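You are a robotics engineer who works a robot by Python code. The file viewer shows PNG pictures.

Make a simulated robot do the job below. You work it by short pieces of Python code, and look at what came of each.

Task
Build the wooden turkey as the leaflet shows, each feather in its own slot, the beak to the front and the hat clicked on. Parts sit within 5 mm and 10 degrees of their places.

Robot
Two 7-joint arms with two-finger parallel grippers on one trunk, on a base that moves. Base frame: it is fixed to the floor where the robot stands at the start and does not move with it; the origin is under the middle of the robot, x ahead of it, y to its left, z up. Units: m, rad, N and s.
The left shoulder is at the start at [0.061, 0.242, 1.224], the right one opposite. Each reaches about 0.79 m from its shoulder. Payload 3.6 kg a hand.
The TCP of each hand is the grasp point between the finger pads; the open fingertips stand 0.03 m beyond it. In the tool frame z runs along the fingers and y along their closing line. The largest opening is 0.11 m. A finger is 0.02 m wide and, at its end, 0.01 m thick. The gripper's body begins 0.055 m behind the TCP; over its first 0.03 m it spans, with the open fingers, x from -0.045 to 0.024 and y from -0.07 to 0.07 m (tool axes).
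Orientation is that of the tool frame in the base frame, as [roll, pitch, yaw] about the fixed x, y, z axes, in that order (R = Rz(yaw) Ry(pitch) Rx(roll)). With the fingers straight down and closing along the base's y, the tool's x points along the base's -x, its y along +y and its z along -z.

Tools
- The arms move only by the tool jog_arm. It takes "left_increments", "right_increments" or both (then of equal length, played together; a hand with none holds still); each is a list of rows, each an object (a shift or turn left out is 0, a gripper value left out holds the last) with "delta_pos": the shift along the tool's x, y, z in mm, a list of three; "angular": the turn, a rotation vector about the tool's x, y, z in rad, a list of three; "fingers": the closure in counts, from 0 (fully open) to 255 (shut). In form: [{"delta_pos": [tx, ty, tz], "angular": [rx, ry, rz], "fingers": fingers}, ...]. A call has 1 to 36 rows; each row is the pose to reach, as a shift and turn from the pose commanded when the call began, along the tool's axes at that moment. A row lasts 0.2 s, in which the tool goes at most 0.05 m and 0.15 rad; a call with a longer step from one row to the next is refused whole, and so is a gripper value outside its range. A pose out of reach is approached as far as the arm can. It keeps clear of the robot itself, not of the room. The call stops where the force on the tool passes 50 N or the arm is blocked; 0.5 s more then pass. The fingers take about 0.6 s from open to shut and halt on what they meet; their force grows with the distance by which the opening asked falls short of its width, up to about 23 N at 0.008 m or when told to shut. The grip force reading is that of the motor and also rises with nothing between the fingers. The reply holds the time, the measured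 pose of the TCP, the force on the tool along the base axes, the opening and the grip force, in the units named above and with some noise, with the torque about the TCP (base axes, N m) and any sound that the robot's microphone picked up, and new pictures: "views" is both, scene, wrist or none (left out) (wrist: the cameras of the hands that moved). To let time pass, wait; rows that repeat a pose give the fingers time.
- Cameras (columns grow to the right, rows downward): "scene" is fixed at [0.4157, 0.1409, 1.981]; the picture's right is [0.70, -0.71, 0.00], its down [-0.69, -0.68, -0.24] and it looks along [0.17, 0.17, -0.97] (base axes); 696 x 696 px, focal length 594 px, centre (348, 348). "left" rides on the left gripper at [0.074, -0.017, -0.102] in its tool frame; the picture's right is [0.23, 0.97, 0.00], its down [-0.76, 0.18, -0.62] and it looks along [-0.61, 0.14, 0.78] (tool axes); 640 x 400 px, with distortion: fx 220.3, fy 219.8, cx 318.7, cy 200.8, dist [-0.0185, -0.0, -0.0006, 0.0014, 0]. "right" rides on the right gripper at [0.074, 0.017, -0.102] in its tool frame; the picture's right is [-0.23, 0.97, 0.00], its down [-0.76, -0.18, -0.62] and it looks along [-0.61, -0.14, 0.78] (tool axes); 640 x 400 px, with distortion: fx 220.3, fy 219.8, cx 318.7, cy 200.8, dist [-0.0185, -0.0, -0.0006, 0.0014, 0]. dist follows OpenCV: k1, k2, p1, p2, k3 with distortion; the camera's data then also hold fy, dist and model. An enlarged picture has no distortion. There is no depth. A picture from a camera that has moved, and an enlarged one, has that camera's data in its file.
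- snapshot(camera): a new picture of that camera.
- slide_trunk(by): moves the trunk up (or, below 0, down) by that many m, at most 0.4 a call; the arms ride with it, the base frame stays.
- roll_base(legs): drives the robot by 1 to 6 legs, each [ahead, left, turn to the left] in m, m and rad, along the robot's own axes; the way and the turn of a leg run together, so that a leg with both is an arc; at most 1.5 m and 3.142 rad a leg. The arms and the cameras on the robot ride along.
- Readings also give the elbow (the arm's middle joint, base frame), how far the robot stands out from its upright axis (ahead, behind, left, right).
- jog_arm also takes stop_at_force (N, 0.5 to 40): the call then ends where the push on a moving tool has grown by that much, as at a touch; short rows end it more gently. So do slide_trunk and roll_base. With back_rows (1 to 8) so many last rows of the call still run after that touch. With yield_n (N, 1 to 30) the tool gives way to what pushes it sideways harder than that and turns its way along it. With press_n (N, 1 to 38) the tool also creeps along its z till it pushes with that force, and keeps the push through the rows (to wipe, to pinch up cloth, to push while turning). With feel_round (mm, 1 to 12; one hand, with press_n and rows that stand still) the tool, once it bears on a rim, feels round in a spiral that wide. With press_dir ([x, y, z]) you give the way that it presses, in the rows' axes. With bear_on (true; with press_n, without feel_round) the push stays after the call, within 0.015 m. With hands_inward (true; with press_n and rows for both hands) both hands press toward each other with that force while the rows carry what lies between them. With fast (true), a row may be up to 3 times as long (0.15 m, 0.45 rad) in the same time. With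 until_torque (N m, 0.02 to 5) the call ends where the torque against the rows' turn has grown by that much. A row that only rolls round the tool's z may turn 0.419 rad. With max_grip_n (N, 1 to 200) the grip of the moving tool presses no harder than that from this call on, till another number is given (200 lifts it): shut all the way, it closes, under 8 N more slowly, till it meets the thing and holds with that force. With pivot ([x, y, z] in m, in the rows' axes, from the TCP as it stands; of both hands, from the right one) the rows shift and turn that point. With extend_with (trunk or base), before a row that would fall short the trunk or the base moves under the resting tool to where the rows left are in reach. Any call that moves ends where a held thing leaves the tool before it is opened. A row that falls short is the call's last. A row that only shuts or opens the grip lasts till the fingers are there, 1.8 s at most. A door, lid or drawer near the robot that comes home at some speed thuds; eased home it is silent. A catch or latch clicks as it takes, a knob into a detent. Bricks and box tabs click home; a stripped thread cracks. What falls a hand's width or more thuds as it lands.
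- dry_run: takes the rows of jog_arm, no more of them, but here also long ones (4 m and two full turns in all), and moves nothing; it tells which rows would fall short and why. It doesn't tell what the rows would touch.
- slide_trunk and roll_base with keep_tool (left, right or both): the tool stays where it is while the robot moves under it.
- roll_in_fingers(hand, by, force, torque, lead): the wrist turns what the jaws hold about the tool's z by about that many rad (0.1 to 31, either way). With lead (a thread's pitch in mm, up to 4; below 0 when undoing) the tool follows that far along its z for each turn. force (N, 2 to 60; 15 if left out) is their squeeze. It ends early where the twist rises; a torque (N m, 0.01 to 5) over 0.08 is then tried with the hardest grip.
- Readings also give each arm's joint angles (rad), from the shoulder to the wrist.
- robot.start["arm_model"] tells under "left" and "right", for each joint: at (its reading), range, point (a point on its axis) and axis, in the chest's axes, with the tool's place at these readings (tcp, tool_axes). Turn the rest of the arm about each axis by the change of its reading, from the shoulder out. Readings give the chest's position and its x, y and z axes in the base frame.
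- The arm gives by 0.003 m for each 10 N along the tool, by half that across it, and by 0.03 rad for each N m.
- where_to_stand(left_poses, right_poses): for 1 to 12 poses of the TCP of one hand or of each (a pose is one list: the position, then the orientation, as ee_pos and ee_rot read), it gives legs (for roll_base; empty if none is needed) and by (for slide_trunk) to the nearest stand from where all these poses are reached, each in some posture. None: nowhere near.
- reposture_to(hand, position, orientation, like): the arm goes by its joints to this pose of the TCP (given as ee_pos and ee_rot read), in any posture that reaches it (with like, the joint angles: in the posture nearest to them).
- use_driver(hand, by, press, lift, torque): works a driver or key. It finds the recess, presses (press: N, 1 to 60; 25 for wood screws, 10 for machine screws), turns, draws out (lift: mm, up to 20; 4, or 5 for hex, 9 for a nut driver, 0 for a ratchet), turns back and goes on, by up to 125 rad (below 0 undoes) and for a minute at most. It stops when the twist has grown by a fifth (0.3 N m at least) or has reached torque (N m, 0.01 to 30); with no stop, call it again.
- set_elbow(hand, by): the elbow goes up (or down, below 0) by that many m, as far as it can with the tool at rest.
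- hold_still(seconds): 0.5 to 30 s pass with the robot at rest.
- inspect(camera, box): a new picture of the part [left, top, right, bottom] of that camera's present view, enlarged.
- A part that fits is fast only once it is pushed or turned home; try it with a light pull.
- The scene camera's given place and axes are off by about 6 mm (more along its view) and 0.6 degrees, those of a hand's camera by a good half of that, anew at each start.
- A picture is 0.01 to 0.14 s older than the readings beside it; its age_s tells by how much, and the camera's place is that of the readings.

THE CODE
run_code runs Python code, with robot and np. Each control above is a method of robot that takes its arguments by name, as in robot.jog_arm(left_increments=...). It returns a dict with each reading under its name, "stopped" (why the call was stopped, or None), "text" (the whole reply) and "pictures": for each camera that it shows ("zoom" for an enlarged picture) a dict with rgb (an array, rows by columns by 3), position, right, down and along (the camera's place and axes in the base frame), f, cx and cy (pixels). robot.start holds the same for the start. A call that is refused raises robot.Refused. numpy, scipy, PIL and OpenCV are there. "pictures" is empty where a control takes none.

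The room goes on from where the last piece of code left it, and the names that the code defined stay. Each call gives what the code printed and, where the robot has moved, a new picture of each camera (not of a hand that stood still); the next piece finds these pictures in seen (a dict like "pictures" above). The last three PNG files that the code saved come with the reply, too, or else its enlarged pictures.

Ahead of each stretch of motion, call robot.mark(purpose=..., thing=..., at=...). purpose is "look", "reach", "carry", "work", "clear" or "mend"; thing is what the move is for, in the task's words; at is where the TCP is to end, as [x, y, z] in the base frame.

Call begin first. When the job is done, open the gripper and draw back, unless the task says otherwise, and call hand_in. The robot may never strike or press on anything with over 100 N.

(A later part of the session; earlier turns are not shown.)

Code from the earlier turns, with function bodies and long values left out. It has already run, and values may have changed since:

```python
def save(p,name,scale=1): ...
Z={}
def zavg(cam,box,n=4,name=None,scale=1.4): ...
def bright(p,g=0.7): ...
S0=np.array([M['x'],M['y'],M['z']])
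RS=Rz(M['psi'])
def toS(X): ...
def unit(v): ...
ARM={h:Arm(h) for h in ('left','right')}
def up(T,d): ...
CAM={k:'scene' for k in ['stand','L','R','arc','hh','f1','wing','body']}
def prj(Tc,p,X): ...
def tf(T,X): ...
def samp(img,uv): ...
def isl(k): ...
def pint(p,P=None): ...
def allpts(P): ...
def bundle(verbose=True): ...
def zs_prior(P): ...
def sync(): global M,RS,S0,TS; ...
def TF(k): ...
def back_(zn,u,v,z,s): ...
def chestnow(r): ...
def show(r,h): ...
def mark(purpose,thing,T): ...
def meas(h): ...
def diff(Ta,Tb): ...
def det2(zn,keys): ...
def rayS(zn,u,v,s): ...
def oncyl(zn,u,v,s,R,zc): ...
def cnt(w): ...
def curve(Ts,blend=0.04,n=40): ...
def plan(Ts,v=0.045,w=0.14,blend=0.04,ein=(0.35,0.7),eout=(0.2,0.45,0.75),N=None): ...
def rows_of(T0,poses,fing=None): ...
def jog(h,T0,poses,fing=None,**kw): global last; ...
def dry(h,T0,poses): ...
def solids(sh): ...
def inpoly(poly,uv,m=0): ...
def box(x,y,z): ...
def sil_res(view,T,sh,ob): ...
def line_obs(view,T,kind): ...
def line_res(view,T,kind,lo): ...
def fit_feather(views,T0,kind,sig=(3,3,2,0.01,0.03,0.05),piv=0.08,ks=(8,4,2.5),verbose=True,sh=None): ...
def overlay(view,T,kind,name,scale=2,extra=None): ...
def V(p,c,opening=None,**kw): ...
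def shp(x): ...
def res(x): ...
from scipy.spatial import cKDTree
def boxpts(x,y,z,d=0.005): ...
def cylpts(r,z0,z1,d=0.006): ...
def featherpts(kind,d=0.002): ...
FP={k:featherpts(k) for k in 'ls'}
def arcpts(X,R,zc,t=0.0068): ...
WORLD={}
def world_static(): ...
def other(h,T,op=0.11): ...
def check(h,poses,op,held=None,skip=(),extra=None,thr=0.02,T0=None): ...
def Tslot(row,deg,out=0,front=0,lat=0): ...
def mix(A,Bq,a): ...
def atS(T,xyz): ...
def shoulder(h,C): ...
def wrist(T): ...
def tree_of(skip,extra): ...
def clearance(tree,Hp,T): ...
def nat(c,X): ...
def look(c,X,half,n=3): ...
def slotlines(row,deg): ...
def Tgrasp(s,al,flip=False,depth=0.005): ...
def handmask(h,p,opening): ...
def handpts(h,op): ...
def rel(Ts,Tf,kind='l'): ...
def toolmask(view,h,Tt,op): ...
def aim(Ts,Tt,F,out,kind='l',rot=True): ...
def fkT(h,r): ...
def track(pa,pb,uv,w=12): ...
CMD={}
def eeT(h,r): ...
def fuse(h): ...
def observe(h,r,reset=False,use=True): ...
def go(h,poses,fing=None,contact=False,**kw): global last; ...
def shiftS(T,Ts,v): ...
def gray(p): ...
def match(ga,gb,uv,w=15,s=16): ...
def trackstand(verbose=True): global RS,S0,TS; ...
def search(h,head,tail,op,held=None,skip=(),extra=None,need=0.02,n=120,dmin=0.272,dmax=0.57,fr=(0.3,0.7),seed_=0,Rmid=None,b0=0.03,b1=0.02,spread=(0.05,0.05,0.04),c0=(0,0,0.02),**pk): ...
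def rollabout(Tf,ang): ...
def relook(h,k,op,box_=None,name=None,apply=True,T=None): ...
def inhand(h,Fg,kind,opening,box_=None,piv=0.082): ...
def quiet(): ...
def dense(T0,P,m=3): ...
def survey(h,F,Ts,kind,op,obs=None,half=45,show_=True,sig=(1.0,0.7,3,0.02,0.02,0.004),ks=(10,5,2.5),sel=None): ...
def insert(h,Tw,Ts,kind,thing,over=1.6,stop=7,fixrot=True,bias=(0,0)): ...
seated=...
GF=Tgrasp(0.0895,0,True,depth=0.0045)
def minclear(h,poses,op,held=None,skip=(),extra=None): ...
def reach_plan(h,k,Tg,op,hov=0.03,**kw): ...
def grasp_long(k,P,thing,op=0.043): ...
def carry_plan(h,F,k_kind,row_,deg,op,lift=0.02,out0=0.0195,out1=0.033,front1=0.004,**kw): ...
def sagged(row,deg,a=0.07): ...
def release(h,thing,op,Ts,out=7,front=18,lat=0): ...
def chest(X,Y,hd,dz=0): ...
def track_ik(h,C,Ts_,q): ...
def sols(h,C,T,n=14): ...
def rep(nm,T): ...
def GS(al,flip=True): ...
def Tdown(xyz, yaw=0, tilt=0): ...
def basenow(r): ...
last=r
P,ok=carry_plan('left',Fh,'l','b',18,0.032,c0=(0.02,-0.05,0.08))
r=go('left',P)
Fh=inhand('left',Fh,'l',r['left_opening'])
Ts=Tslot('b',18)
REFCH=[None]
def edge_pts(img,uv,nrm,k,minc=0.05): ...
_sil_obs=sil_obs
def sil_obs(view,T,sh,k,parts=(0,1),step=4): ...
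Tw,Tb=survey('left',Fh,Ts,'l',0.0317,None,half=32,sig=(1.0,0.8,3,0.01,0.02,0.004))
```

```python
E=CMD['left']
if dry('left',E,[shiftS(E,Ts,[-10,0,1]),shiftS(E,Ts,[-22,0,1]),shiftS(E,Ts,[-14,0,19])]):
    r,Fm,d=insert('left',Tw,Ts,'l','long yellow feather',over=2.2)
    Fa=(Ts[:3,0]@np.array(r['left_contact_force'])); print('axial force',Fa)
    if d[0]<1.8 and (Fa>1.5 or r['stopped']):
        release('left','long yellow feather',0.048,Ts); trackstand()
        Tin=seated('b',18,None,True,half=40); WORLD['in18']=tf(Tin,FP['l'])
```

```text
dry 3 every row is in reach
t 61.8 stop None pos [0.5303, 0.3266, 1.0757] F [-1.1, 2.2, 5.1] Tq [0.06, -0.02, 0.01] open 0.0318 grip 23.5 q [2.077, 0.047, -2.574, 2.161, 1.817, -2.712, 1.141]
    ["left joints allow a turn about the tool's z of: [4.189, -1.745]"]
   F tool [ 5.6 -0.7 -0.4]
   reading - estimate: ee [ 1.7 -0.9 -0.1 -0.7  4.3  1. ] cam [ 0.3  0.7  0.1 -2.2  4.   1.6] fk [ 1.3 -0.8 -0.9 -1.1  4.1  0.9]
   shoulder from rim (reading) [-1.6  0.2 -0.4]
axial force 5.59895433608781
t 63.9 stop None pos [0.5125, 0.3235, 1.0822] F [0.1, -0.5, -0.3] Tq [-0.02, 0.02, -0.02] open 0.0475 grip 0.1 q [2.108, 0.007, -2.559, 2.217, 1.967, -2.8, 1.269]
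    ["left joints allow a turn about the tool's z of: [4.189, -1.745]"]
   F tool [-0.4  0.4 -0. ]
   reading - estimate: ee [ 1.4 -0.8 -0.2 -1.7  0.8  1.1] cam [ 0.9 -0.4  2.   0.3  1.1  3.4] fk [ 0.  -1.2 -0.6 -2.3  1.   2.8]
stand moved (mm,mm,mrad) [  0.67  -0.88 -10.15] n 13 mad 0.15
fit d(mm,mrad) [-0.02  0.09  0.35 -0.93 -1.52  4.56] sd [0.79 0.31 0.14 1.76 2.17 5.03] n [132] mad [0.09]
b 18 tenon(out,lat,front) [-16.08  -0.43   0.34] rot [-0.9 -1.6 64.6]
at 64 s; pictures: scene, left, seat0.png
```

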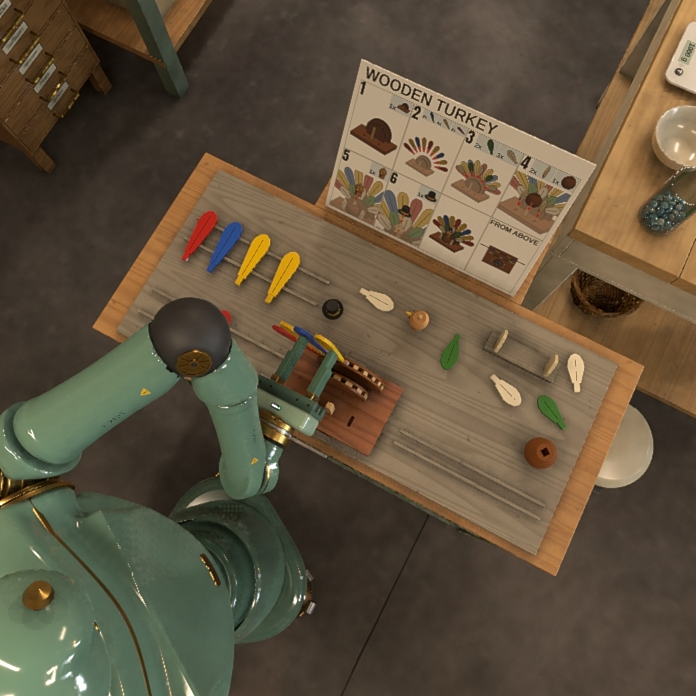

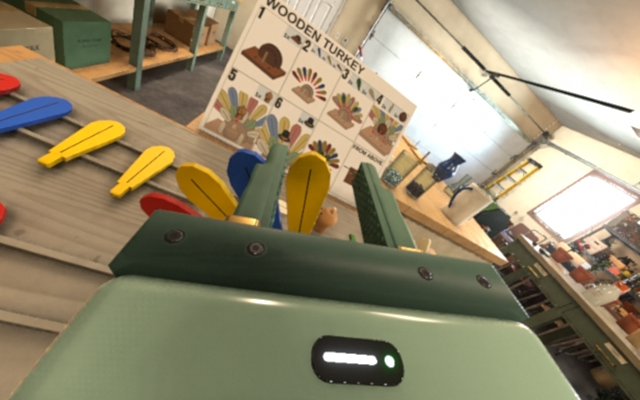

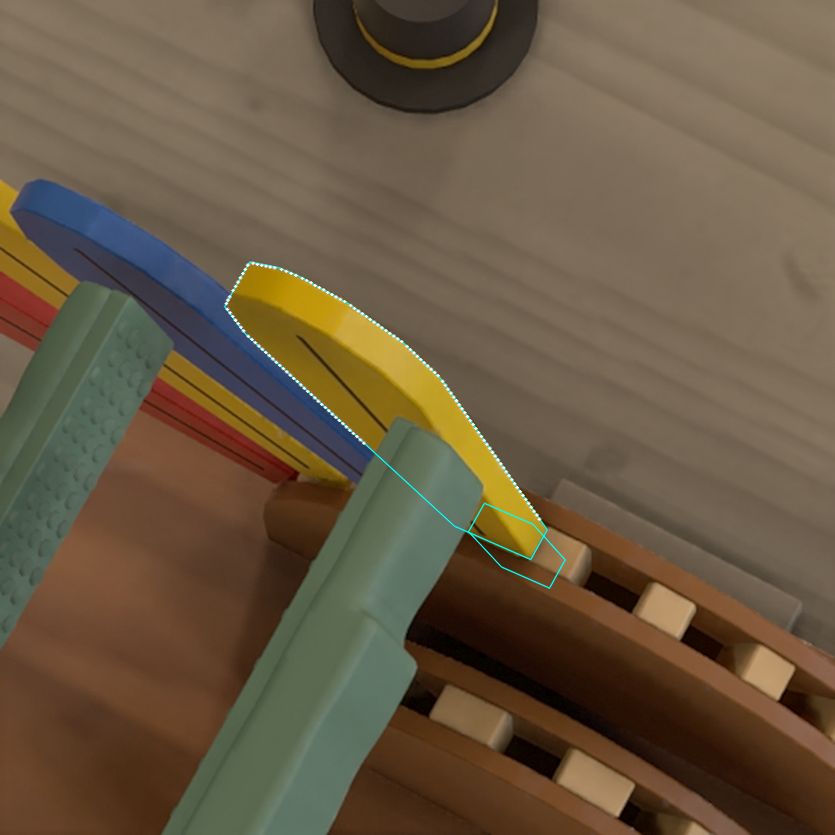

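```python
Tg=TF('n3')@GF
P,ok=reach_plan('left','n3',Tg,0.046,c0=(0.0,-0.02,0.06))
def preview(h,P,Tg,k,row_,deg,op=0.032,**kw):
    F=np.linalg.inv(Tg)@TF(k); kind='l' if isl(k) else 's'; keep=CMD[h]; w=WORLD.pop(k); Fi=np.linalg.inv(F)
    oh='right' if h=='left' else 'left'; ex=other(oh,CMD[oh]); held=tf(F,FP[kind])
    kw.setdefault('dmin',0.254); kw.setdefault('need',0.018); kw.setdefault('fr',(0.3,0.8)); kw.setdefault('n',160)
    Q=search(h,[Tg,up(Tg,0.02)],[Tslot(row_,deg,0.033,0.004)@Fi,Tslot(row_,deg,0.0195)@Fi],op,held=held,extra=ex,**kw); WORLD[k]=w
    print(np.round([toS(T[:3,3]) for T in Q[::2]],3).tolist())
    seq=P[1::2]+[P[-1]]+Q[1::2]+[Q[-1],Tslot(row_,deg,-0.002)@Fi,Tslot(row_,deg,0.007,0.018)@Fi]; dry(h,keep,seq); return Q
Q=preview('left',P,Tg,'n3','b',-72,c0=(-0.06,0,0.1)); quiet()
```

```text
search cost 0.266 [-0.041 -0.091  0.029  0.496] L 0.265 wrist 0.272..0.370 cl 0.016
clear(30 rows) 20:fing-in72 11 | 27:fing-rails 9 | 28:fing-rails 6,fing-table 10 | 29:fing-rails 6,fing-table 5
dry 15 every row is in reach
[[0.005, 0.051, 0.168], [-0.003, 0.056, 0.158], [-0.011, 0.065, 0.146], [-0.01, 0.093, 0.127], [0.001, 0.141, 0.102], [0.018, 0.206, 0.072], [0.034, 0.263, 0.041], [0.035, 0.267, 0.014]]
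search cost 0.548 [-0.112 -0.189  0.102  0.354] L 0.533 wrist 0.348..0.556 cl 0.017
[[0.035, 0.265, 0.029], [0.016, 0.199, 0.054], [-0.007, 0.119, 0.078], [-0.03, 0.039, 0.102], [-0.049, -0.042, 0.123], [-0.055, -0.113, 0.133], [-0.045, -0.15, 0.128], [-0.026, -0.163, 0.113], [-0.003, -0.171, 0.095], [0.017, -0.177, 0.08], [0.026, -0.166, 0.072]]
dry 21 every row is in reach
at 64 s; pictures: scene, _.png
```

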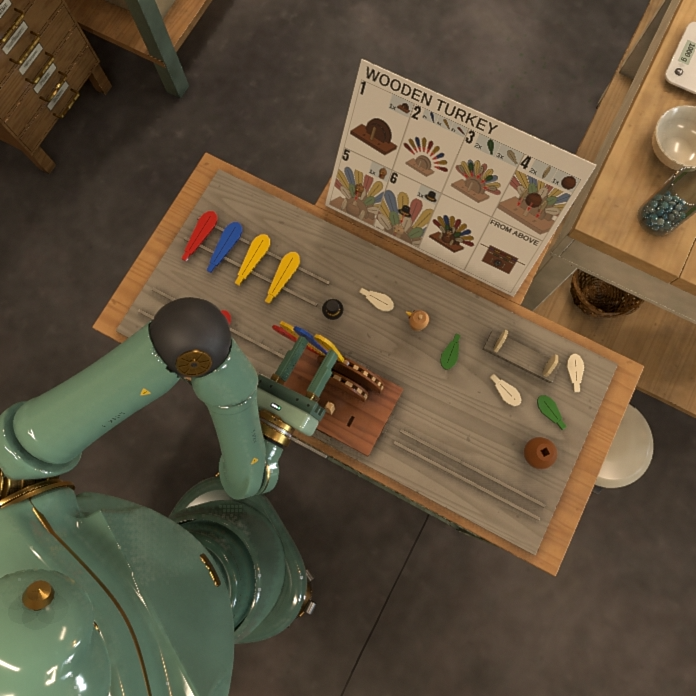

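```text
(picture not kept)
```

```python
print((minclear('left',dense(CMD['left'],P,4),0.046)*1000).round(0))
Fh=grasp_long('n3',P,'long red feather'); trackstand()
P,ok=carry_plan('left',Fh,'l','b',-72,0.032,c0=(-0.11,-0.17,0.1),need=0.02); print((minclear('left',dense(CMD['left'],P,4),0.032,held=tf(Fh,FP['l']))*1000).round(0)); quiet()
```

```text
[12. 13. 14. 14. 16. 16. 17. 18. 18. 18. 18. 19. 19. 20. 21. 22. 23. 23. 24. 25. 25. 26. 26. 26. 26. 26. 26. 26. 26. 25. 25. 24. 24. 24. 23. 22. 20. 17. 15.
 14. 12. 11. 12. 18. 24. 29. 30. 30. 30. 27. 23. 20. 16. 12.  8.  7.  7.  6.  6.  6.]
t 67.4 stop None pos [0.4777, 0.5388, 0.9243] F [0.4, -1.0, 0.4] Tq [0.01, 0.0, -0.04] open 0.0435 grip 0.0 q [1.585, 1.319, -1.836, 1.976, 1.833, -1.484, -1.517]
    ["left joints allow a turn about the tool's z of: [1.396, -4.538]"]
   F tool [ 0.1  1.1 -0.4]
   reading - estimate: ee [-0.9 -0.5  0.4 -1.8 -2.2  3.9] cam [ 0.8 -1.6  1.2 -1.9 -2.3  3.1] fk [-0.5  0.4 -0.2 -2.2 -0.9  3.7]
fit d(mm,mrad) [-0.56 -0.74  0.56 -0.25 -0.69  2.  ] sd [0.1  0.04 0.18 1.99 2.23 0.97] n [138] mad [0.24]
to grasp [-0.5  0.8 -0.7 -0.4  1.5 -2.7]
t 68.3 stop None pos [0.4781, 0.5389, 0.9247] F [1.7, -0.9, 0.7] Tq [-0.03, -0.01, 0.02] open 0.0315 grip 23.5 q [1.585, 1.319, -1.834, 1.972, 1.836, -1.485, -1.518]
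    ["left joints allow a turn about the tool's z of: [1.396, -4.538]"]
   F tool [ 1.4  1.4 -0.7]
   reading - estimate: ee [-0.6 -0.3  0.  -1.5 -3.   1.4] cam [ 1.2 -1.5  0.8 -2.5 -3.6  2.5] fk [ 0.5  0.4 -0.7 -2.3 -0.9  0.1]
in-hand shift (mm,mm,mrad) [0.11 0.88 8.39] ends [False, True]
stand moved (mm,mm,mrad) [ 0.69 -0.85 -9.97] n 16 mad 0.18
search cost 0.572 [-0.179 -0.131  0.051  0.3  ] L 0.551 wrist 0.328..0.558 cl 0.017
clear(42 rows) 0:fing-rails 8,fing-table 13,held-rails 8 | 38:held-arcb 12 | 39:held-arcb 12 | 40:held-arcb 8 | 41:held-arcb 3
dry 21 every row is in reach
[[0.034, 0.265, 0.028], [0.002, 0.203, 0.047], [-0.037, 0.129, 0.062], [-0.076, 0.053, 0.077], [-0.102, -0.027, 0.09], [-0.102, -0.086, 0.095], [-0.081, -0.12, 0.094], [-0.049, -0.141, 0.089], [-0.015, -0.159, 0.083], [0.015, -0.175, 0.078], [0.027, -0.166, 0.072]]
[ 4.  8. 11. 14. 16. 18. 20. 23. 25. 27. 24. 26. 30. 30. 30. 30. 30. 27. 20. 16. 18. 20. 16. 19. 25. 30. 30. 30. 30. 30. 30. 30. 30. 30. 30. 30. 30. 30. 30.
 30. 30. 30. 30. 30. 30. 30. 30. 30. 30. 30. 30. 30. 30. 30. 30. 30. 30. 29. 26. 24. 24. 25. 25. 25. 26. 27. 27. 28. 26. 23. 22. 24. 23. 19. 16. 14. 13. 12.
 12. 12. 10.  8.  6.  3.]
at 68 s; pictures: scene, left, _.png
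```

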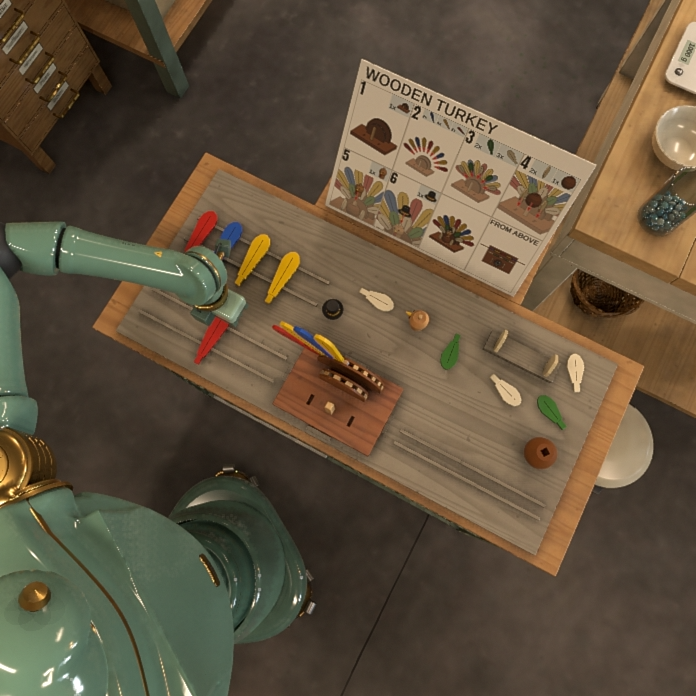

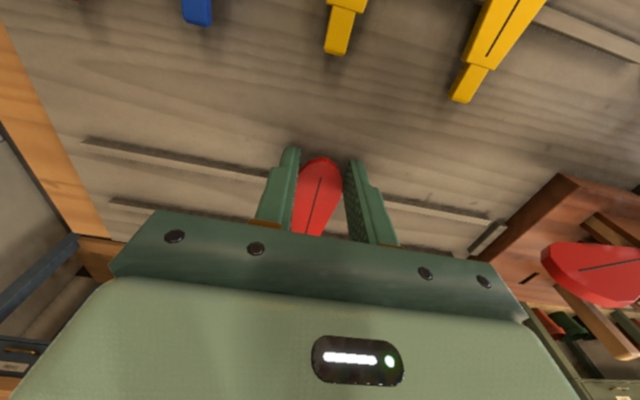

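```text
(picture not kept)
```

```python
mark('carry','long red feather',P[-1])
r=go('left',P)
Fh=inhand('left',Fh,'l',r['left_opening']); trackstand(); Ts=Tslot('b',-72)
Tw,Tb=survey('left',Fh,Ts,'l',0.0317,None,half=45,sig=(1.0,0.6,3,0.01,0.02,0.004))
```

```text
t 72.9 stop None pos [0.5938, 0.1211, 0.9845] F [0.3, 0.5, 0.2] Tq [-0.01, 0.05, -0.01] open 0.0315 grip 23.0 q [1.442, -0.25, -2.161, 1.045, 1.031, -2.271, -1.426]
    ["left joints allow a turn about the tool's z of: [1.571, -5.236]"]
   F tool [-0.3 -0.3  0.4]
   reading - estimate: ee [ 0.4 -0.7 -0.5 -1.6  0.4 -1. ] cam [ 0.7  0.4  0.8 -1.8  0.7  0.2] fk [ 0.8 -1.5 -2.   0.5  1.2 -0.1]
in-hand shift (mm,mm,mrad) [-0.06 -0.02 -1.88] ends [False, True]
stand moved (mm,mm,mrad) [ 0.76 -0.86 -9.27] n 14 mad 0.11
chain tenon(out,lat,front) [3.43 0.4  0.11] rot [-0.5 -0.7 -1.5]
fit d(mm,mrad) [ 0.43  0.04 -0.61 -2.06 -4.78 -0.45] sd [0.29 0.59 0.13 2.21 1.27 4.02] n [161] mad [0.09]
scene tenon(out,lat,front) [ 3.86  0.48 -0.97] rot [-2.6 -5.5 -1.9]
at 73 s; pictures: scene, left, ovs.png
```

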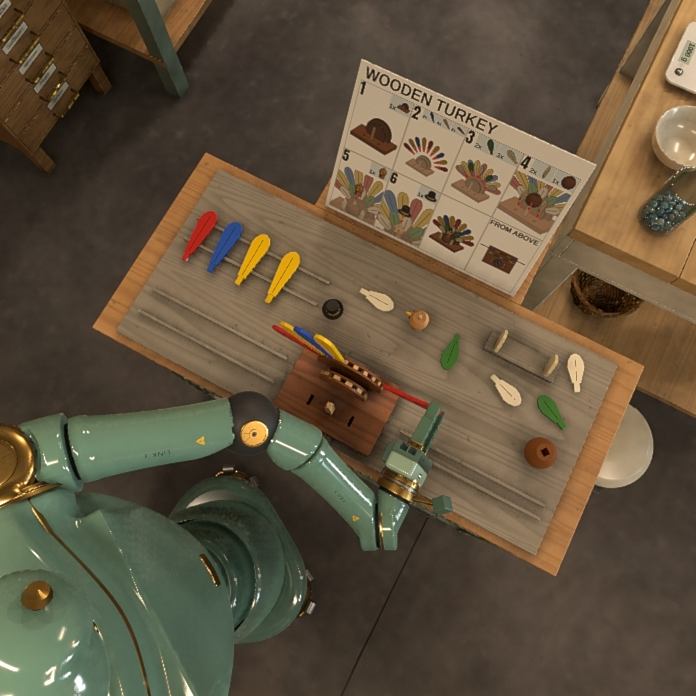

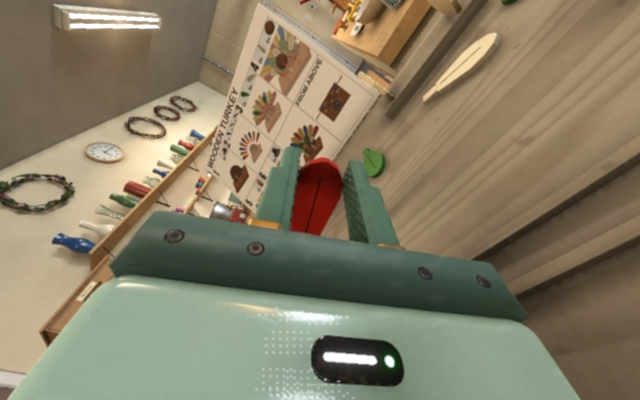

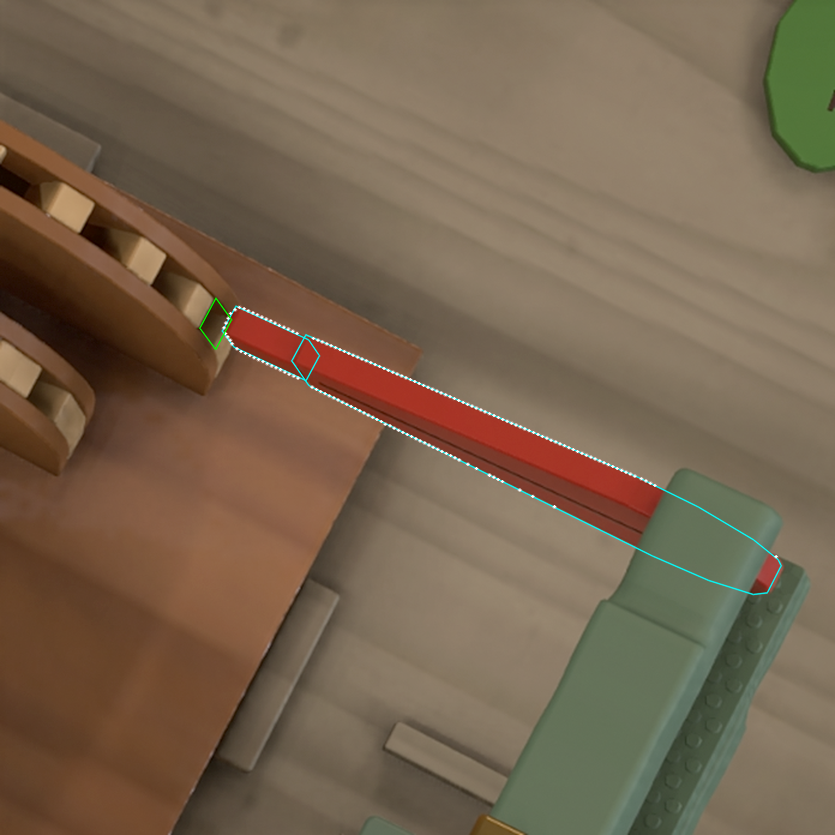

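```python
def seat_long(deg,thing,op=0.048,over=1.8,half=50):
    Ts=Tslot('b',deg); E=CMD['left']
    if not dry('left',E,[shiftS(E,Ts,[-10,0,1]),shiftS(E,Ts,[-22,0,1]),shiftS(E,Ts,[-14,0,19])]): return False
    r,Fm,d=insert('left',Tw,Ts,'l',thing,over=over)
    Fa=(Ts[:3,0]@np.array(r['left_contact_force'])); print('axial force',round(Fa,1))
    if d[0]<1.5 and (Fa>1.5 or r['stopped']):
        release('left',thing,op,Ts); trackstand()
        Tin=seated('b',deg,None,True,half=half); WORLD['in%d'%deg]=tf(Tin,FP['l']); return True
    trackstand(); survey('left',Fm,Tslot('b',deg),'l',0.0317,None,half=40,sel=lambda X:X[:,0]>0.003); return False
print(seat_long(-72,'long red feather',op=0.05))
```

```text
dry 3 every row is in reach
t 75.0 stop None pos [0.5873, 0.1391, 0.9766] F [1.0, -1.4, 0.7] Tq [0.03, 0.0, -0.04] open 0.0315 grip 22.9 q [1.396, -0.168, -2.087, 1.14, 0.99, -2.375, -1.382]
    ["left joints allow a turn about the tool's z of: [1.745, -5.411]"]
   F tool [ 1.8 -0.2  0.5]
   reading - estimate: ee [ 1.9  0.6 -1.2 -1.1 -0.8 -0. ] cam [ 1.5  0.3  0.7 -1.4 -1.7  1.8] fk [ 1.5  0.1 -2.5 -2.6 -1.9  0.7]
   shoulder from rim (reading) [-0.7 -0.4  0.4]
axial force 1.8
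t 76.7 stop None pos [0.5718, 0.129, 0.9786] F [1.2, 0.0, 0.1] Tq [-0.04, 0.04, 0.04] open 0.0497 grip 0.1 q [1.374, -0.188, -2.053, 1.148, 1.009, -2.452, -1.36]
    ["left joints allow a turn about the tool's z of: [1.745, -5.236]"]
   F tool [0.4 0.  1.1]
   reading - estimate: ee [ 0.5  0.2 -0.8  0.5 -1.   1.5] cam [ 0.2  0.   0.  -1.2 -2.7  3.5] fk [ 0.8 -1.4 -1.3  1.7 -1.1  3.6]
stand moved (mm,mm,mrad) [ 0.9  -0.07 -4.21] n 14 mad 0.17
fit d(mm,mrad) [ -0.06  -0.02   0.12  -0.01  -7.59 -18.03] sd [ 0.56  0.3   0.08  1.78  5.49 31.26] n [162] mad [0.07]
b -72 tenon(out,lat,front) [-16.1    0.62   0.06] rot [ -0.2  -7.6 -78. ]
True
at 77 s; pictures: scene, left, seat0.png
```

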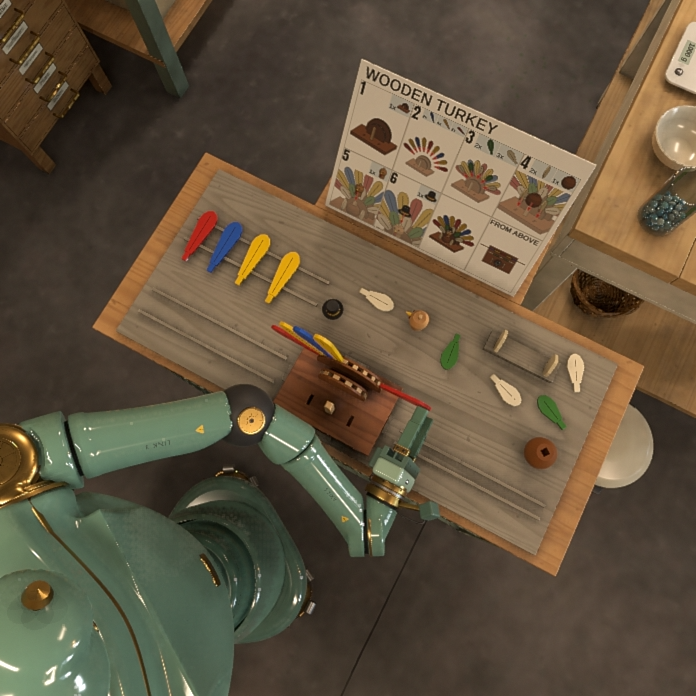

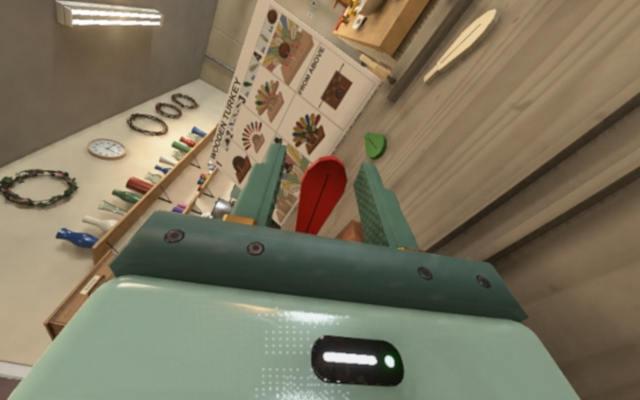

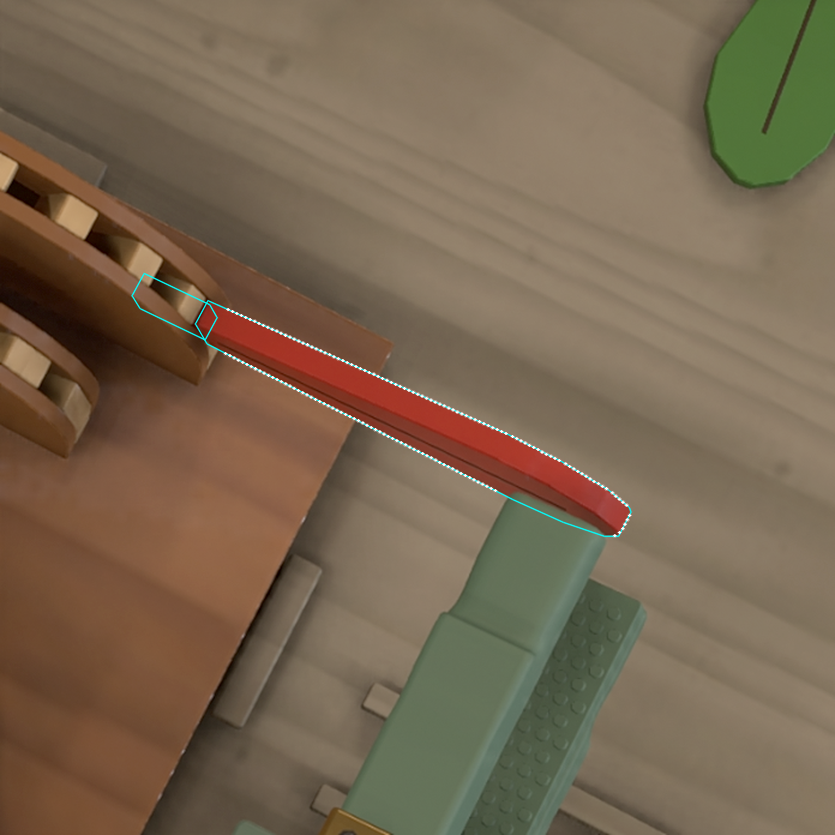

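```python
def armclear(h,poses,skip=(),q=None):
    C=chestnow(last); Ci=np.linalg.inv(C); q=np.array(last[h+'_joint angles']) if q is None else q; tree=cKDTree(np.concatenate([WORLD[k] for k in WORLD if k not in skip])); o=[]
    for T in poses:
        q,e=ARM[h].ik(Ci@T,q,it=20,null=0.01,mar=0.01); ps=tf(C,ARM[h].fk(q)[1]); X=np.concatenate([ps[a]+np.linspace(0,1,16)[:,None]*(ps[b]-ps[a]) for a,b in((1,3),(3,5))])
        d=tree.query(X)[0].min()-0.052; Xs=(X-S0)@RS; on=(Xs[:,0]>-.14)&(Xs[:,0]<.33)&(np.abs(Xs[:,1])<.52)
        o.append(min(d,Xs[on,2].min()+.0178-.052 if on.any() else 1))
    print('arm clearance',(np.array(o)*1000).round(0),'q end',q.round(2)); return q
Tg=TF('f1')@GF
P,ok=reach_plan('left','f1',Tg,0.048,c0=(-0.04,-0.03,0.25),need=0.025,spread=(0.06,0.06,0.06),n=160); qe=armclear('left',P)
print((minclear('left',dense(CMD['left'],P,4),0.046)*1000).round(0))
Q=preview('left',P,Tg,'f1','b',-54,c0=(0.0,0,0.25),need=0.025); armclear('left',Q,q=qe); quiet()
```

```text
search cost 0.660 [-0.127 -0.085  0.26   0.585] L 0.611 wrist 0.440..0.542 cl 0.014
clear(40 rows) 37:fing-rails 8 | 38:fing-rails 3,fing-table 10 | 39:fing-rails 2,fing-table 5
dry 20 every row is in reach
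[[0.006, -0.149, 0.078], [-0.0, -0.129, 0.129], [-0.007, -0.106, 0.189], [-0.007, -0.077, 0.236], [0.011, -0.034, 0.25], [0.051, 0.026, 0.223], [0.096, 0.082, 0.173], [0.141, 0.135, 0.119], [0.186, 0.187, 0.065], [0.203, 0.208, 0.023]]
arm clearance [ 88.  95.  99. 101. 108. 130. 133. 129. 126. 118. 105.  92.  77.  59.  45.  34.  38.  47.  44.  42.] q end [ 1.01  0.08  0.55  1.06  0.51 -2.4  -2.26]
[11. 11. 12. 12. 13. 14. 15. 16. 18. 21. 25. 30. 30. 30. 30. 30. 30. 30. 30. 30. 30. 30. 30. 30. 30. 30. 30. 30. 30. 30. 30. 30. 30. 30. 30. 30. 30. 30. 30.
 30. 30. 30. 30. 30. 26. 19. 15. 17. 19. 21. 23. 27. 30. 26. 22. 20. 23. 28. 30. 30. 30. 30. 30. 30. 30. 30. 30. 30. 30. 30. 26. 21. 16. 12.  9.  7.  5.  3.
  2.  2.]
search cost 0.498 [ 0.034 -0.148  0.142  0.505] L 0.498 wrist 0.513..0.544 cl 0.013
[[0.203, 0.206, 0.029], [0.192, 0.148, 0.069], [0.18, 0.075, 0.111], [0.166, 0.002, 0.152], [0.145, -0.069, 0.184], [0.116, -0.116, 0.192], [0.082, -0.137, 0.174], [0.044, -0.146, 0.146], [0.024, -0.148, 0.126]]
dry 23 every row is in reach
arm clearance [ 45.  38.  22.  20.  19.  28.  47.  68.  87. 102. 110. 104.  96.  89.  85.  85.  84.  81.] q end [ 0.87 -0.09 -1.14  1.33 -0.26 -2.02 -2.  ]
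at 77 s; pictures: scene, _.png
```

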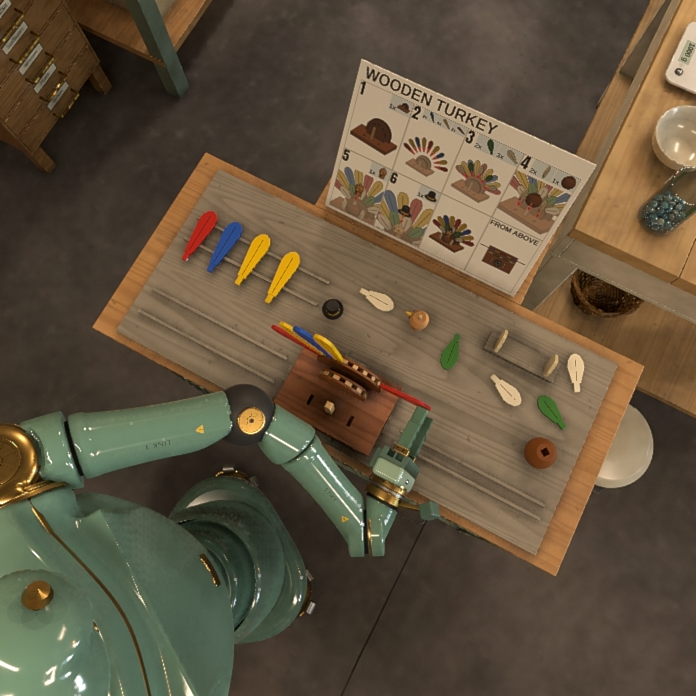

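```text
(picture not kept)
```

```python
def forearm_pts(sh,T,angs=(-70,-35,0,35,70)):
    w=wrist(T); v=w-sh; d=np.linalg.norm(v); u=v/d; a=min(0.312,(0.312**2-0.29**2+d*d)/(2*d)); rr=np.sqrt(max(0.312**2-a*a,1e-6))
    dn=unit(np.array([0,0,-1.])+u*u[2]); sd_=np.cross(u,dn); o=[]
    for g in np.radians(angs):
        e=sh+u*a+rr*(np.cos(g)*dn+np.sin(g)*sd_); o.append(e+np.linspace(0,1,12)[:,None]*(w-e))
    return np.concatenate(o)
def fan_tree(): return cKDTree(np.concatenate([WORLD[k][::4] for k in WORLD if k.startswith('in') or k in('arcb','post')]))
def worst_arm(h,poses):
    sh=shoulder(h,chestnow(last)); tr=fan_tree(); return np.array([tr.query(forearm_pts(sh,T))[0].min()-0.05 for T in poses])
def search(h,head,tail,op,held=None,skip=(),extra=None,need=0.02,n=120,dmin=0.272,dmax=0.57,fr=(0.3,0.7),seed_=0,Rmid=None,b0=0.03,b1=0.02,spread=(0.05,0.05,0.04),c0=(0,0,0.02),arm=0.012,nd=9,**pk):
    C=chestnow(last); sh=shoulder(h,C); ft=fan_tree()
    pts=np.concatenate([WORLD[k] for k in WORLD if k not in skip]+([extra] if extra is not None else [])); pts=pts[np.unique(np.round(pts/0.004).astype(int),axis=0,return_index=True)[1]]; tree=cKDTree(pts)
    Hp=np.concatenate(list(handpts(h,op).values())+([held] if held is not None else [])); Hp=Hp[np.unique(np.round(Hp/0.008).astype(int),axis=0,return_index=True)[1]]
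    def clr(T):
        X=tf(T,Hp); d=tree.query(X,distance_upper_bound=need+0.001)[0].min(); Xs=(X-S0)@RS; on=(Xs[:,0]>-.1)&(Xs[:,0]<.33)&(np.abs(Xs[:,1])<.49)
        return min(d,need+0.001,Xs[on,2].min()+.0178 if on.any() else 1)
    A,Bq=head[-1],tail[0]; rg=np.random.default_rng(seed_); best=None; c0=np.r_[c0,np.mean(fr)]
    for i in range(n):
        x=c0+(rg.normal(size=4)*np.r_[spread,0.12]*(1 if i<n*0.5 else 0.35) if i else 0)
        if best is not None and i>=n*0.25: x=x-c0+best[1]
        x[3]=np.clip(x[3],*fr); Wm=mix(A,Bq,0.5); Wm[:3,:3]=mix(A,Bq,x[3])[:3,:3] if Rmid is None else Rmid; Wm[:3,3]+=RS@x[:3]
        D,_=curve([A,Wm,Bq],blend=0.5,n=nd)
        L=sum(np.linalg.norm(a[:3,3]-b[:3,3]) for a,b in zip(D[:-1],D[1:])); cost=L+0.1*abs(x[3]-0.5)
        dw=np.array([np.linalg.norm(wrist(T)-sh) for T in D]); cost+=8*max(0,min(dmin,dw[0],dw[-1])-dw.min())+8*max(0,dw.max()-max(dmax,dw[0],dw[-1]))
        if best is not None and cost>best[0]: continue
        if arm is not None:
            ac=np.array([min(0.1,ft.query(forearm_pts(sh,T),distance_upper_bound=0.1)[0].min())-0.05 for T in D]); cost+=10*max(0,min(arm,ac[0],ac[-1])-ac.min())
            if best is not None and cost>best[0]: continue
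        cl=np.array([clr(T) for T in D]); lim=np.minimum(need,np.minimum(cl[0]+np.arange(len(D))*0.003,cl[-1]+np.arange(len(D))[::-1]*0.003)); cost+=10*np.maximum(0,lim-cl).max()+2*np.maximum(0,lim-cl).sum()
        if best is None or cost<best[0]: best=(cost,x,Wm,L,dw.min(),dw.max(),cl.min())
    print('search cost %.3f'%best[0],best[1].round(3),'L %.3f wrist %.3f..%.3f cl %.3f'%best[3:])
    return plan(head+[best[2]]+tail,blend=[b0]*(len(head)-1)+[0.5]+[b1]*(len(tail)-1),**pk)
GF=Tgrasp(0.0903,0,True,depth=0.0045); Tg=TF('f1')@GF
P,ok=reach_plan('left','f1',Tg,0.048,c0=(-0.1,-0.03,0.26),need=0.025,spread=(0.06,0.06,0.06),n=160)
print('worst arm',(worst_arm('left',P)*1000).round(0)); print((minclear('left',dense(CMD['left'],P,3),0.046)*1000).round(0))
Q=preview('left',P,Tg,'f1','b',-54,c0=(0.0,-0.05,0.25),need=0.025); print('worst arm',(worst_arm('left',Q)*1000).round(0)); quiet()
```

```text
search cost 0.617 [-0.169  0.161  0.141  0.584] L 0.594 wrist 0.277..0.543 cl 0.014
clear(36 rows) 33:fing-rails 8 | 34:fing-rails 4,fing-table 10 | 35:fing-rails 3,fing-table 5
dry 18 every row is in reach
[[0.004, -0.139, 0.073], [-0.01, -0.07, 0.099], [-0.027, 0.011, 0.13], [-0.035, 0.087, 0.155], [-0.021, 0.148, 0.162], [0.023, 0.187, 0.146], [0.097, 0.2, 0.105], [0.174, 0.205, 0.061], [0.204, 0.208, 0.023]]
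worst arm [ 77.  78.  89. 101. 105. 117. 133. 150. 151. 149. 130. 103.  73.  51.  43.  50.  46.  42.]
[12. 13. 14. 16. 18. 20. 23. 28. 30. 29. 25. 23. 24. 22. 24. 30. 30. 30. 30. 30. 30. 30. 30. 30. 30. 30. 30. 30. 30. 30. 30. 29. 26. 24. 24. 25. 25. 28. 30.
 30. 30. 30. 30. 30. 30. 30. 27. 21. 15. 10.  7.  5.  3.  3.]
search cost 0.512 [ 0.026 -0.159  0.152  0.543] L 0.507 wrist 0.510..0.544 cl 0.013
[[0.203, 0.206, 0.029], [0.192, 0.148, 0.069], [0.179, 0.077, 0.111], [0.164, 0.004, 0.153], [0.143, -0.067, 0.187], [0.116, -0.118, 0.199], [0.082, -0.142, 0.183], [0.044, -0.148, 0.149], [0.024, -0.148, 0.126]]
dry 22 every row is in reach
worst arm [ 47.  36.  27.  25.  27.  30.  47.  57.  73.  89. 100. 102. 100.  93.  90.  85.  78.  74.]
at 77 s; pictures: scene, _.png
```

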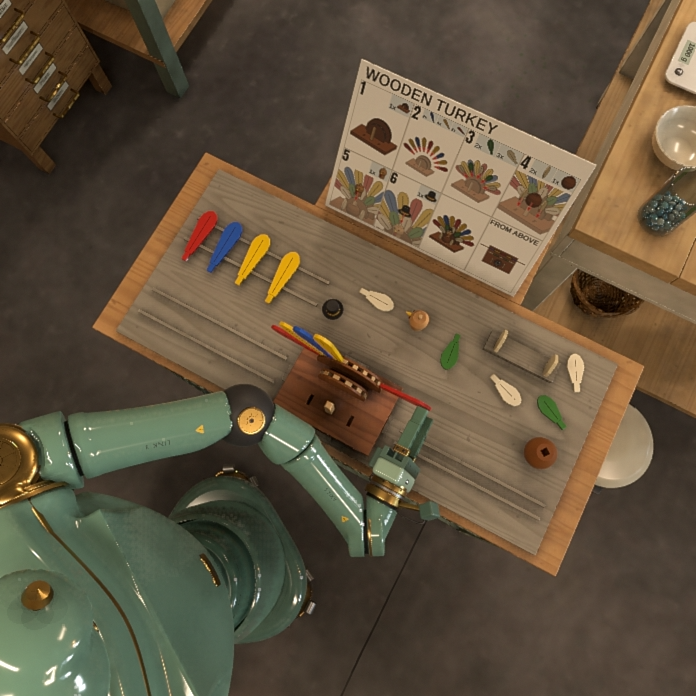

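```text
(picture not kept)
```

```python
def report(h,P,op,held=None):
    print('hand',(minclear(h,dense(CMD[h],P,3),op,held=held)*1000).round(0).astype(int).tolist()); print('worst arm',(worst_arm(h,P)*1000).min().round(0))
Fh=grasp_long('f1',P,'long yellow feather'); trackstand()
P,ok=carry_plan('left',Fh,'l','b',-54,0.032,c0=(0.02,-0.14,0.17),need=0.025); report('left',P,0.032,tf(Fh,FP['l'])); quiet()
```

```text
t 81.3 stop None pos [0.6544, 0.5312, 0.9232] F [0.1, -0.4, 0.2] Tq [0.01, 0.0, -0.02] open 0.0429 grip 0.1 q [1.496, 0.841, -1.613, 1.077, 2.025, -1.609, -1.911]
    ["left joints allow a turn about the tool's z of: [1.047, -5.236]"]
   F tool [-0.   0.4 -0.2]
   reading - estimate: ee [-1.3 -0.   1.2 -1.2  1.7  1. ] cam [ 0.2 -1.1  1.5  1.9  1.3  2.8] fk [-2.4  0.7 -0.9 -0.3  1.6  1.7]
fit d(mm,mrad) [-0.01 -0.44  1.41 -0.34 -0.23  2.29] sd [0.1  0.04 0.17 2.02 1.96 1.02] n [135] mad [0.24]
to grasp [-0.1  0.4 -1.9  0.1  0.9 -2.7]
t 82.2 stop None pos [0.6544, 0.532, 0.9258] F [-0.6, 1.0, -0.1] Tq [0.0, -0.01, 0.01] open 0.0314 grip 23.4 q [1.501, 0.845, -1.613, 1.086, 2.026, -1.616, -1.899]
    ["left joints allow a turn about the tool's z of: [1.047, -5.061]"]
   F tool [-0.3 -1.1  0.1]
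   reading - estimate: ee [-0.9 -0.8  0.4  1.3  0.2 -1. ] cam [ 0.9  0.3 -0.  -0.3  0.9 -0.5] fk [-2.8  0.6 -1.7  1.7  2.   0.9]
in-hand shift (mm,mm,mrad) [ -0.05   0.07 -15.16] ends [False, True]
stand moved (mm,mm,mrad) [ 0.86 -0.07 -4.1 ] n 16 mad 0.24
search cost 0.508 [ 0.017 -0.167  0.138  0.613] L 0.496 wrist 0.502..0.544 cl 0.013
clear(34 rows) 0:fing-rails 8,held-rails 9 | 31:held-in-72 12 | 32:held-arcb 8 | 33:held-arcb 4
dry 17 every row is in reach
[[0.203, 0.206, 0.03], [0.19, 0.145, 0.068], [0.174, 0.07, 0.109], [0.157, -0.005, 0.148], [0.135, -0.076, 0.179], [0.106, -0.127, 0.19], [0.068, -0.147, 0.168], [0.031, -0.151, 0.137], [0.026, -0.141, 0.122]]
hand [5, 10, 15, 20, 26, 30, 30, 30, 30, 30, 30, 30, 30, 30, 30, 30, 29, 29, 27, 26, 25, 25, 25, 26, 27, 29, 30, 30, 30, 30, 30, 30, 30, 30, 30, 30, 30, 30, 30, 30, 29, 26, 23, 20, 17, 15, 13, 12, 9, 6, 4]
worst arm 19.0
at 82 s; pictures: scene, left, _.png
```

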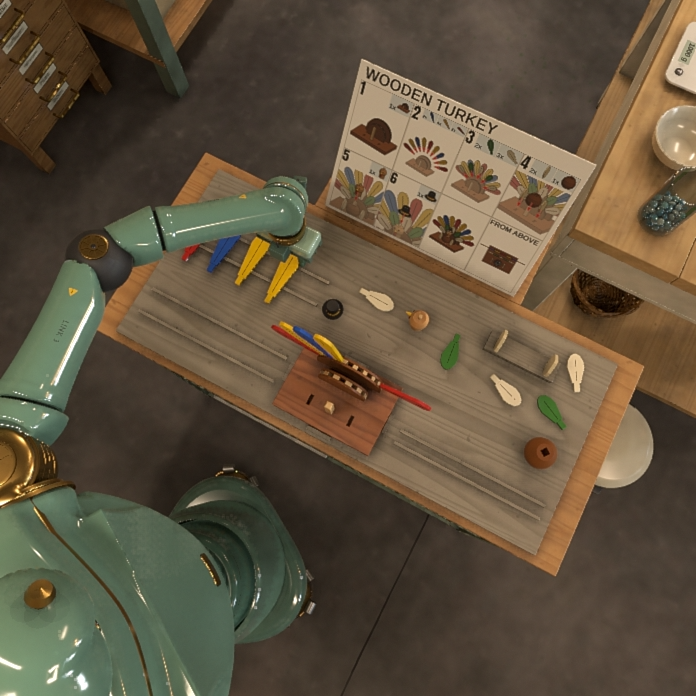

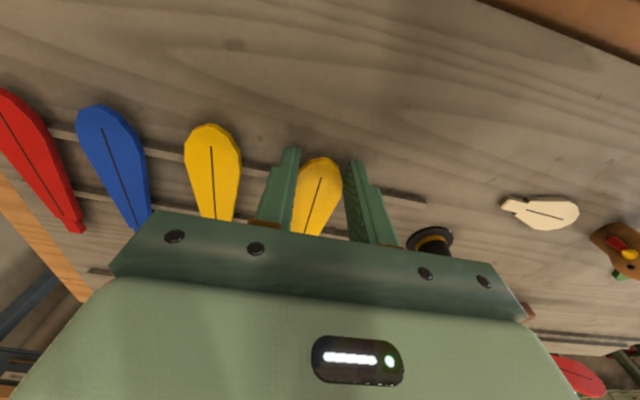

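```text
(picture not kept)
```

```python
Z['l7h']=zavg('left',[560,205,640,290]); Z['l7t']=zavg('left',[395,210,470,265]); Z['l7c']=zavg('left',[485,175,600,250]); TL7=CMD['left'].copy()
for k in('l7h','l7t','l7c'): CAM[k]='left'
save(bright(Z['l7h']),'l7h.png',1.6)
mark('carry','long yellow feather',P[-1])
r=go('left',P)
Fh=inhand('left',Fh,'l',r['left_opening']); trackstand(); Ts=Tslot('b',-54)
Tw,Tb=survey('left',Fh,Ts,'l',0.0317,None,half=40,sig=(1.0,0.6,3,0.01,0.02,0.004))
```

```text
t 86.1 stop None pos [0.5873, 0.1444, 1.0321] F [-0.8, 0.4, 0.2] Tq [0.0, -0.02, -0.02] open 0.0314 grip 22.8 q [1.602, -0.145, -2.142, 1.33, 1.262, -2.48, -0.925]
    ["left joints allow a turn about the tool's z of: [2.094, -5.236]"]
   F tool [-0.4 -0.5 -0.6]
   reading - estimate: ee [ 1.   1.1 -0.4 -0.4 -2.   0.8] cam [ 0.8  0.1  0.2 -0.8 -2.3  1.8] fk [ 0.6  2.1 -2.2 -2.9 -1.6  1.8]
in-hand shift (mm,mm,mrad) [-0.13 -0.01 -0.92] ends [False, True]
stand moved (mm,mm,mrad) [ 0.91 -0.06 -5.1 ] n 10 mad 0.17
chain tenon(out,lat,front) [ 3.33 -0.16  0.12] rot [ 0.2  1.1 -1. ]
fit d(mm,mrad) [ 0.8   0.04 -0.37 -8.55 -3.83 -4.72] sd [0.42 0.59 0.14 1.77 0.73 2.91] n [179] mad [0.13]
scene tenon(out,lat,front) [ 4.13  0.34 -0.63] rot [-8.4 -2.8 -5.7]
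at 86 s; pictures: scene, left, l7h.png, ovs.png
```

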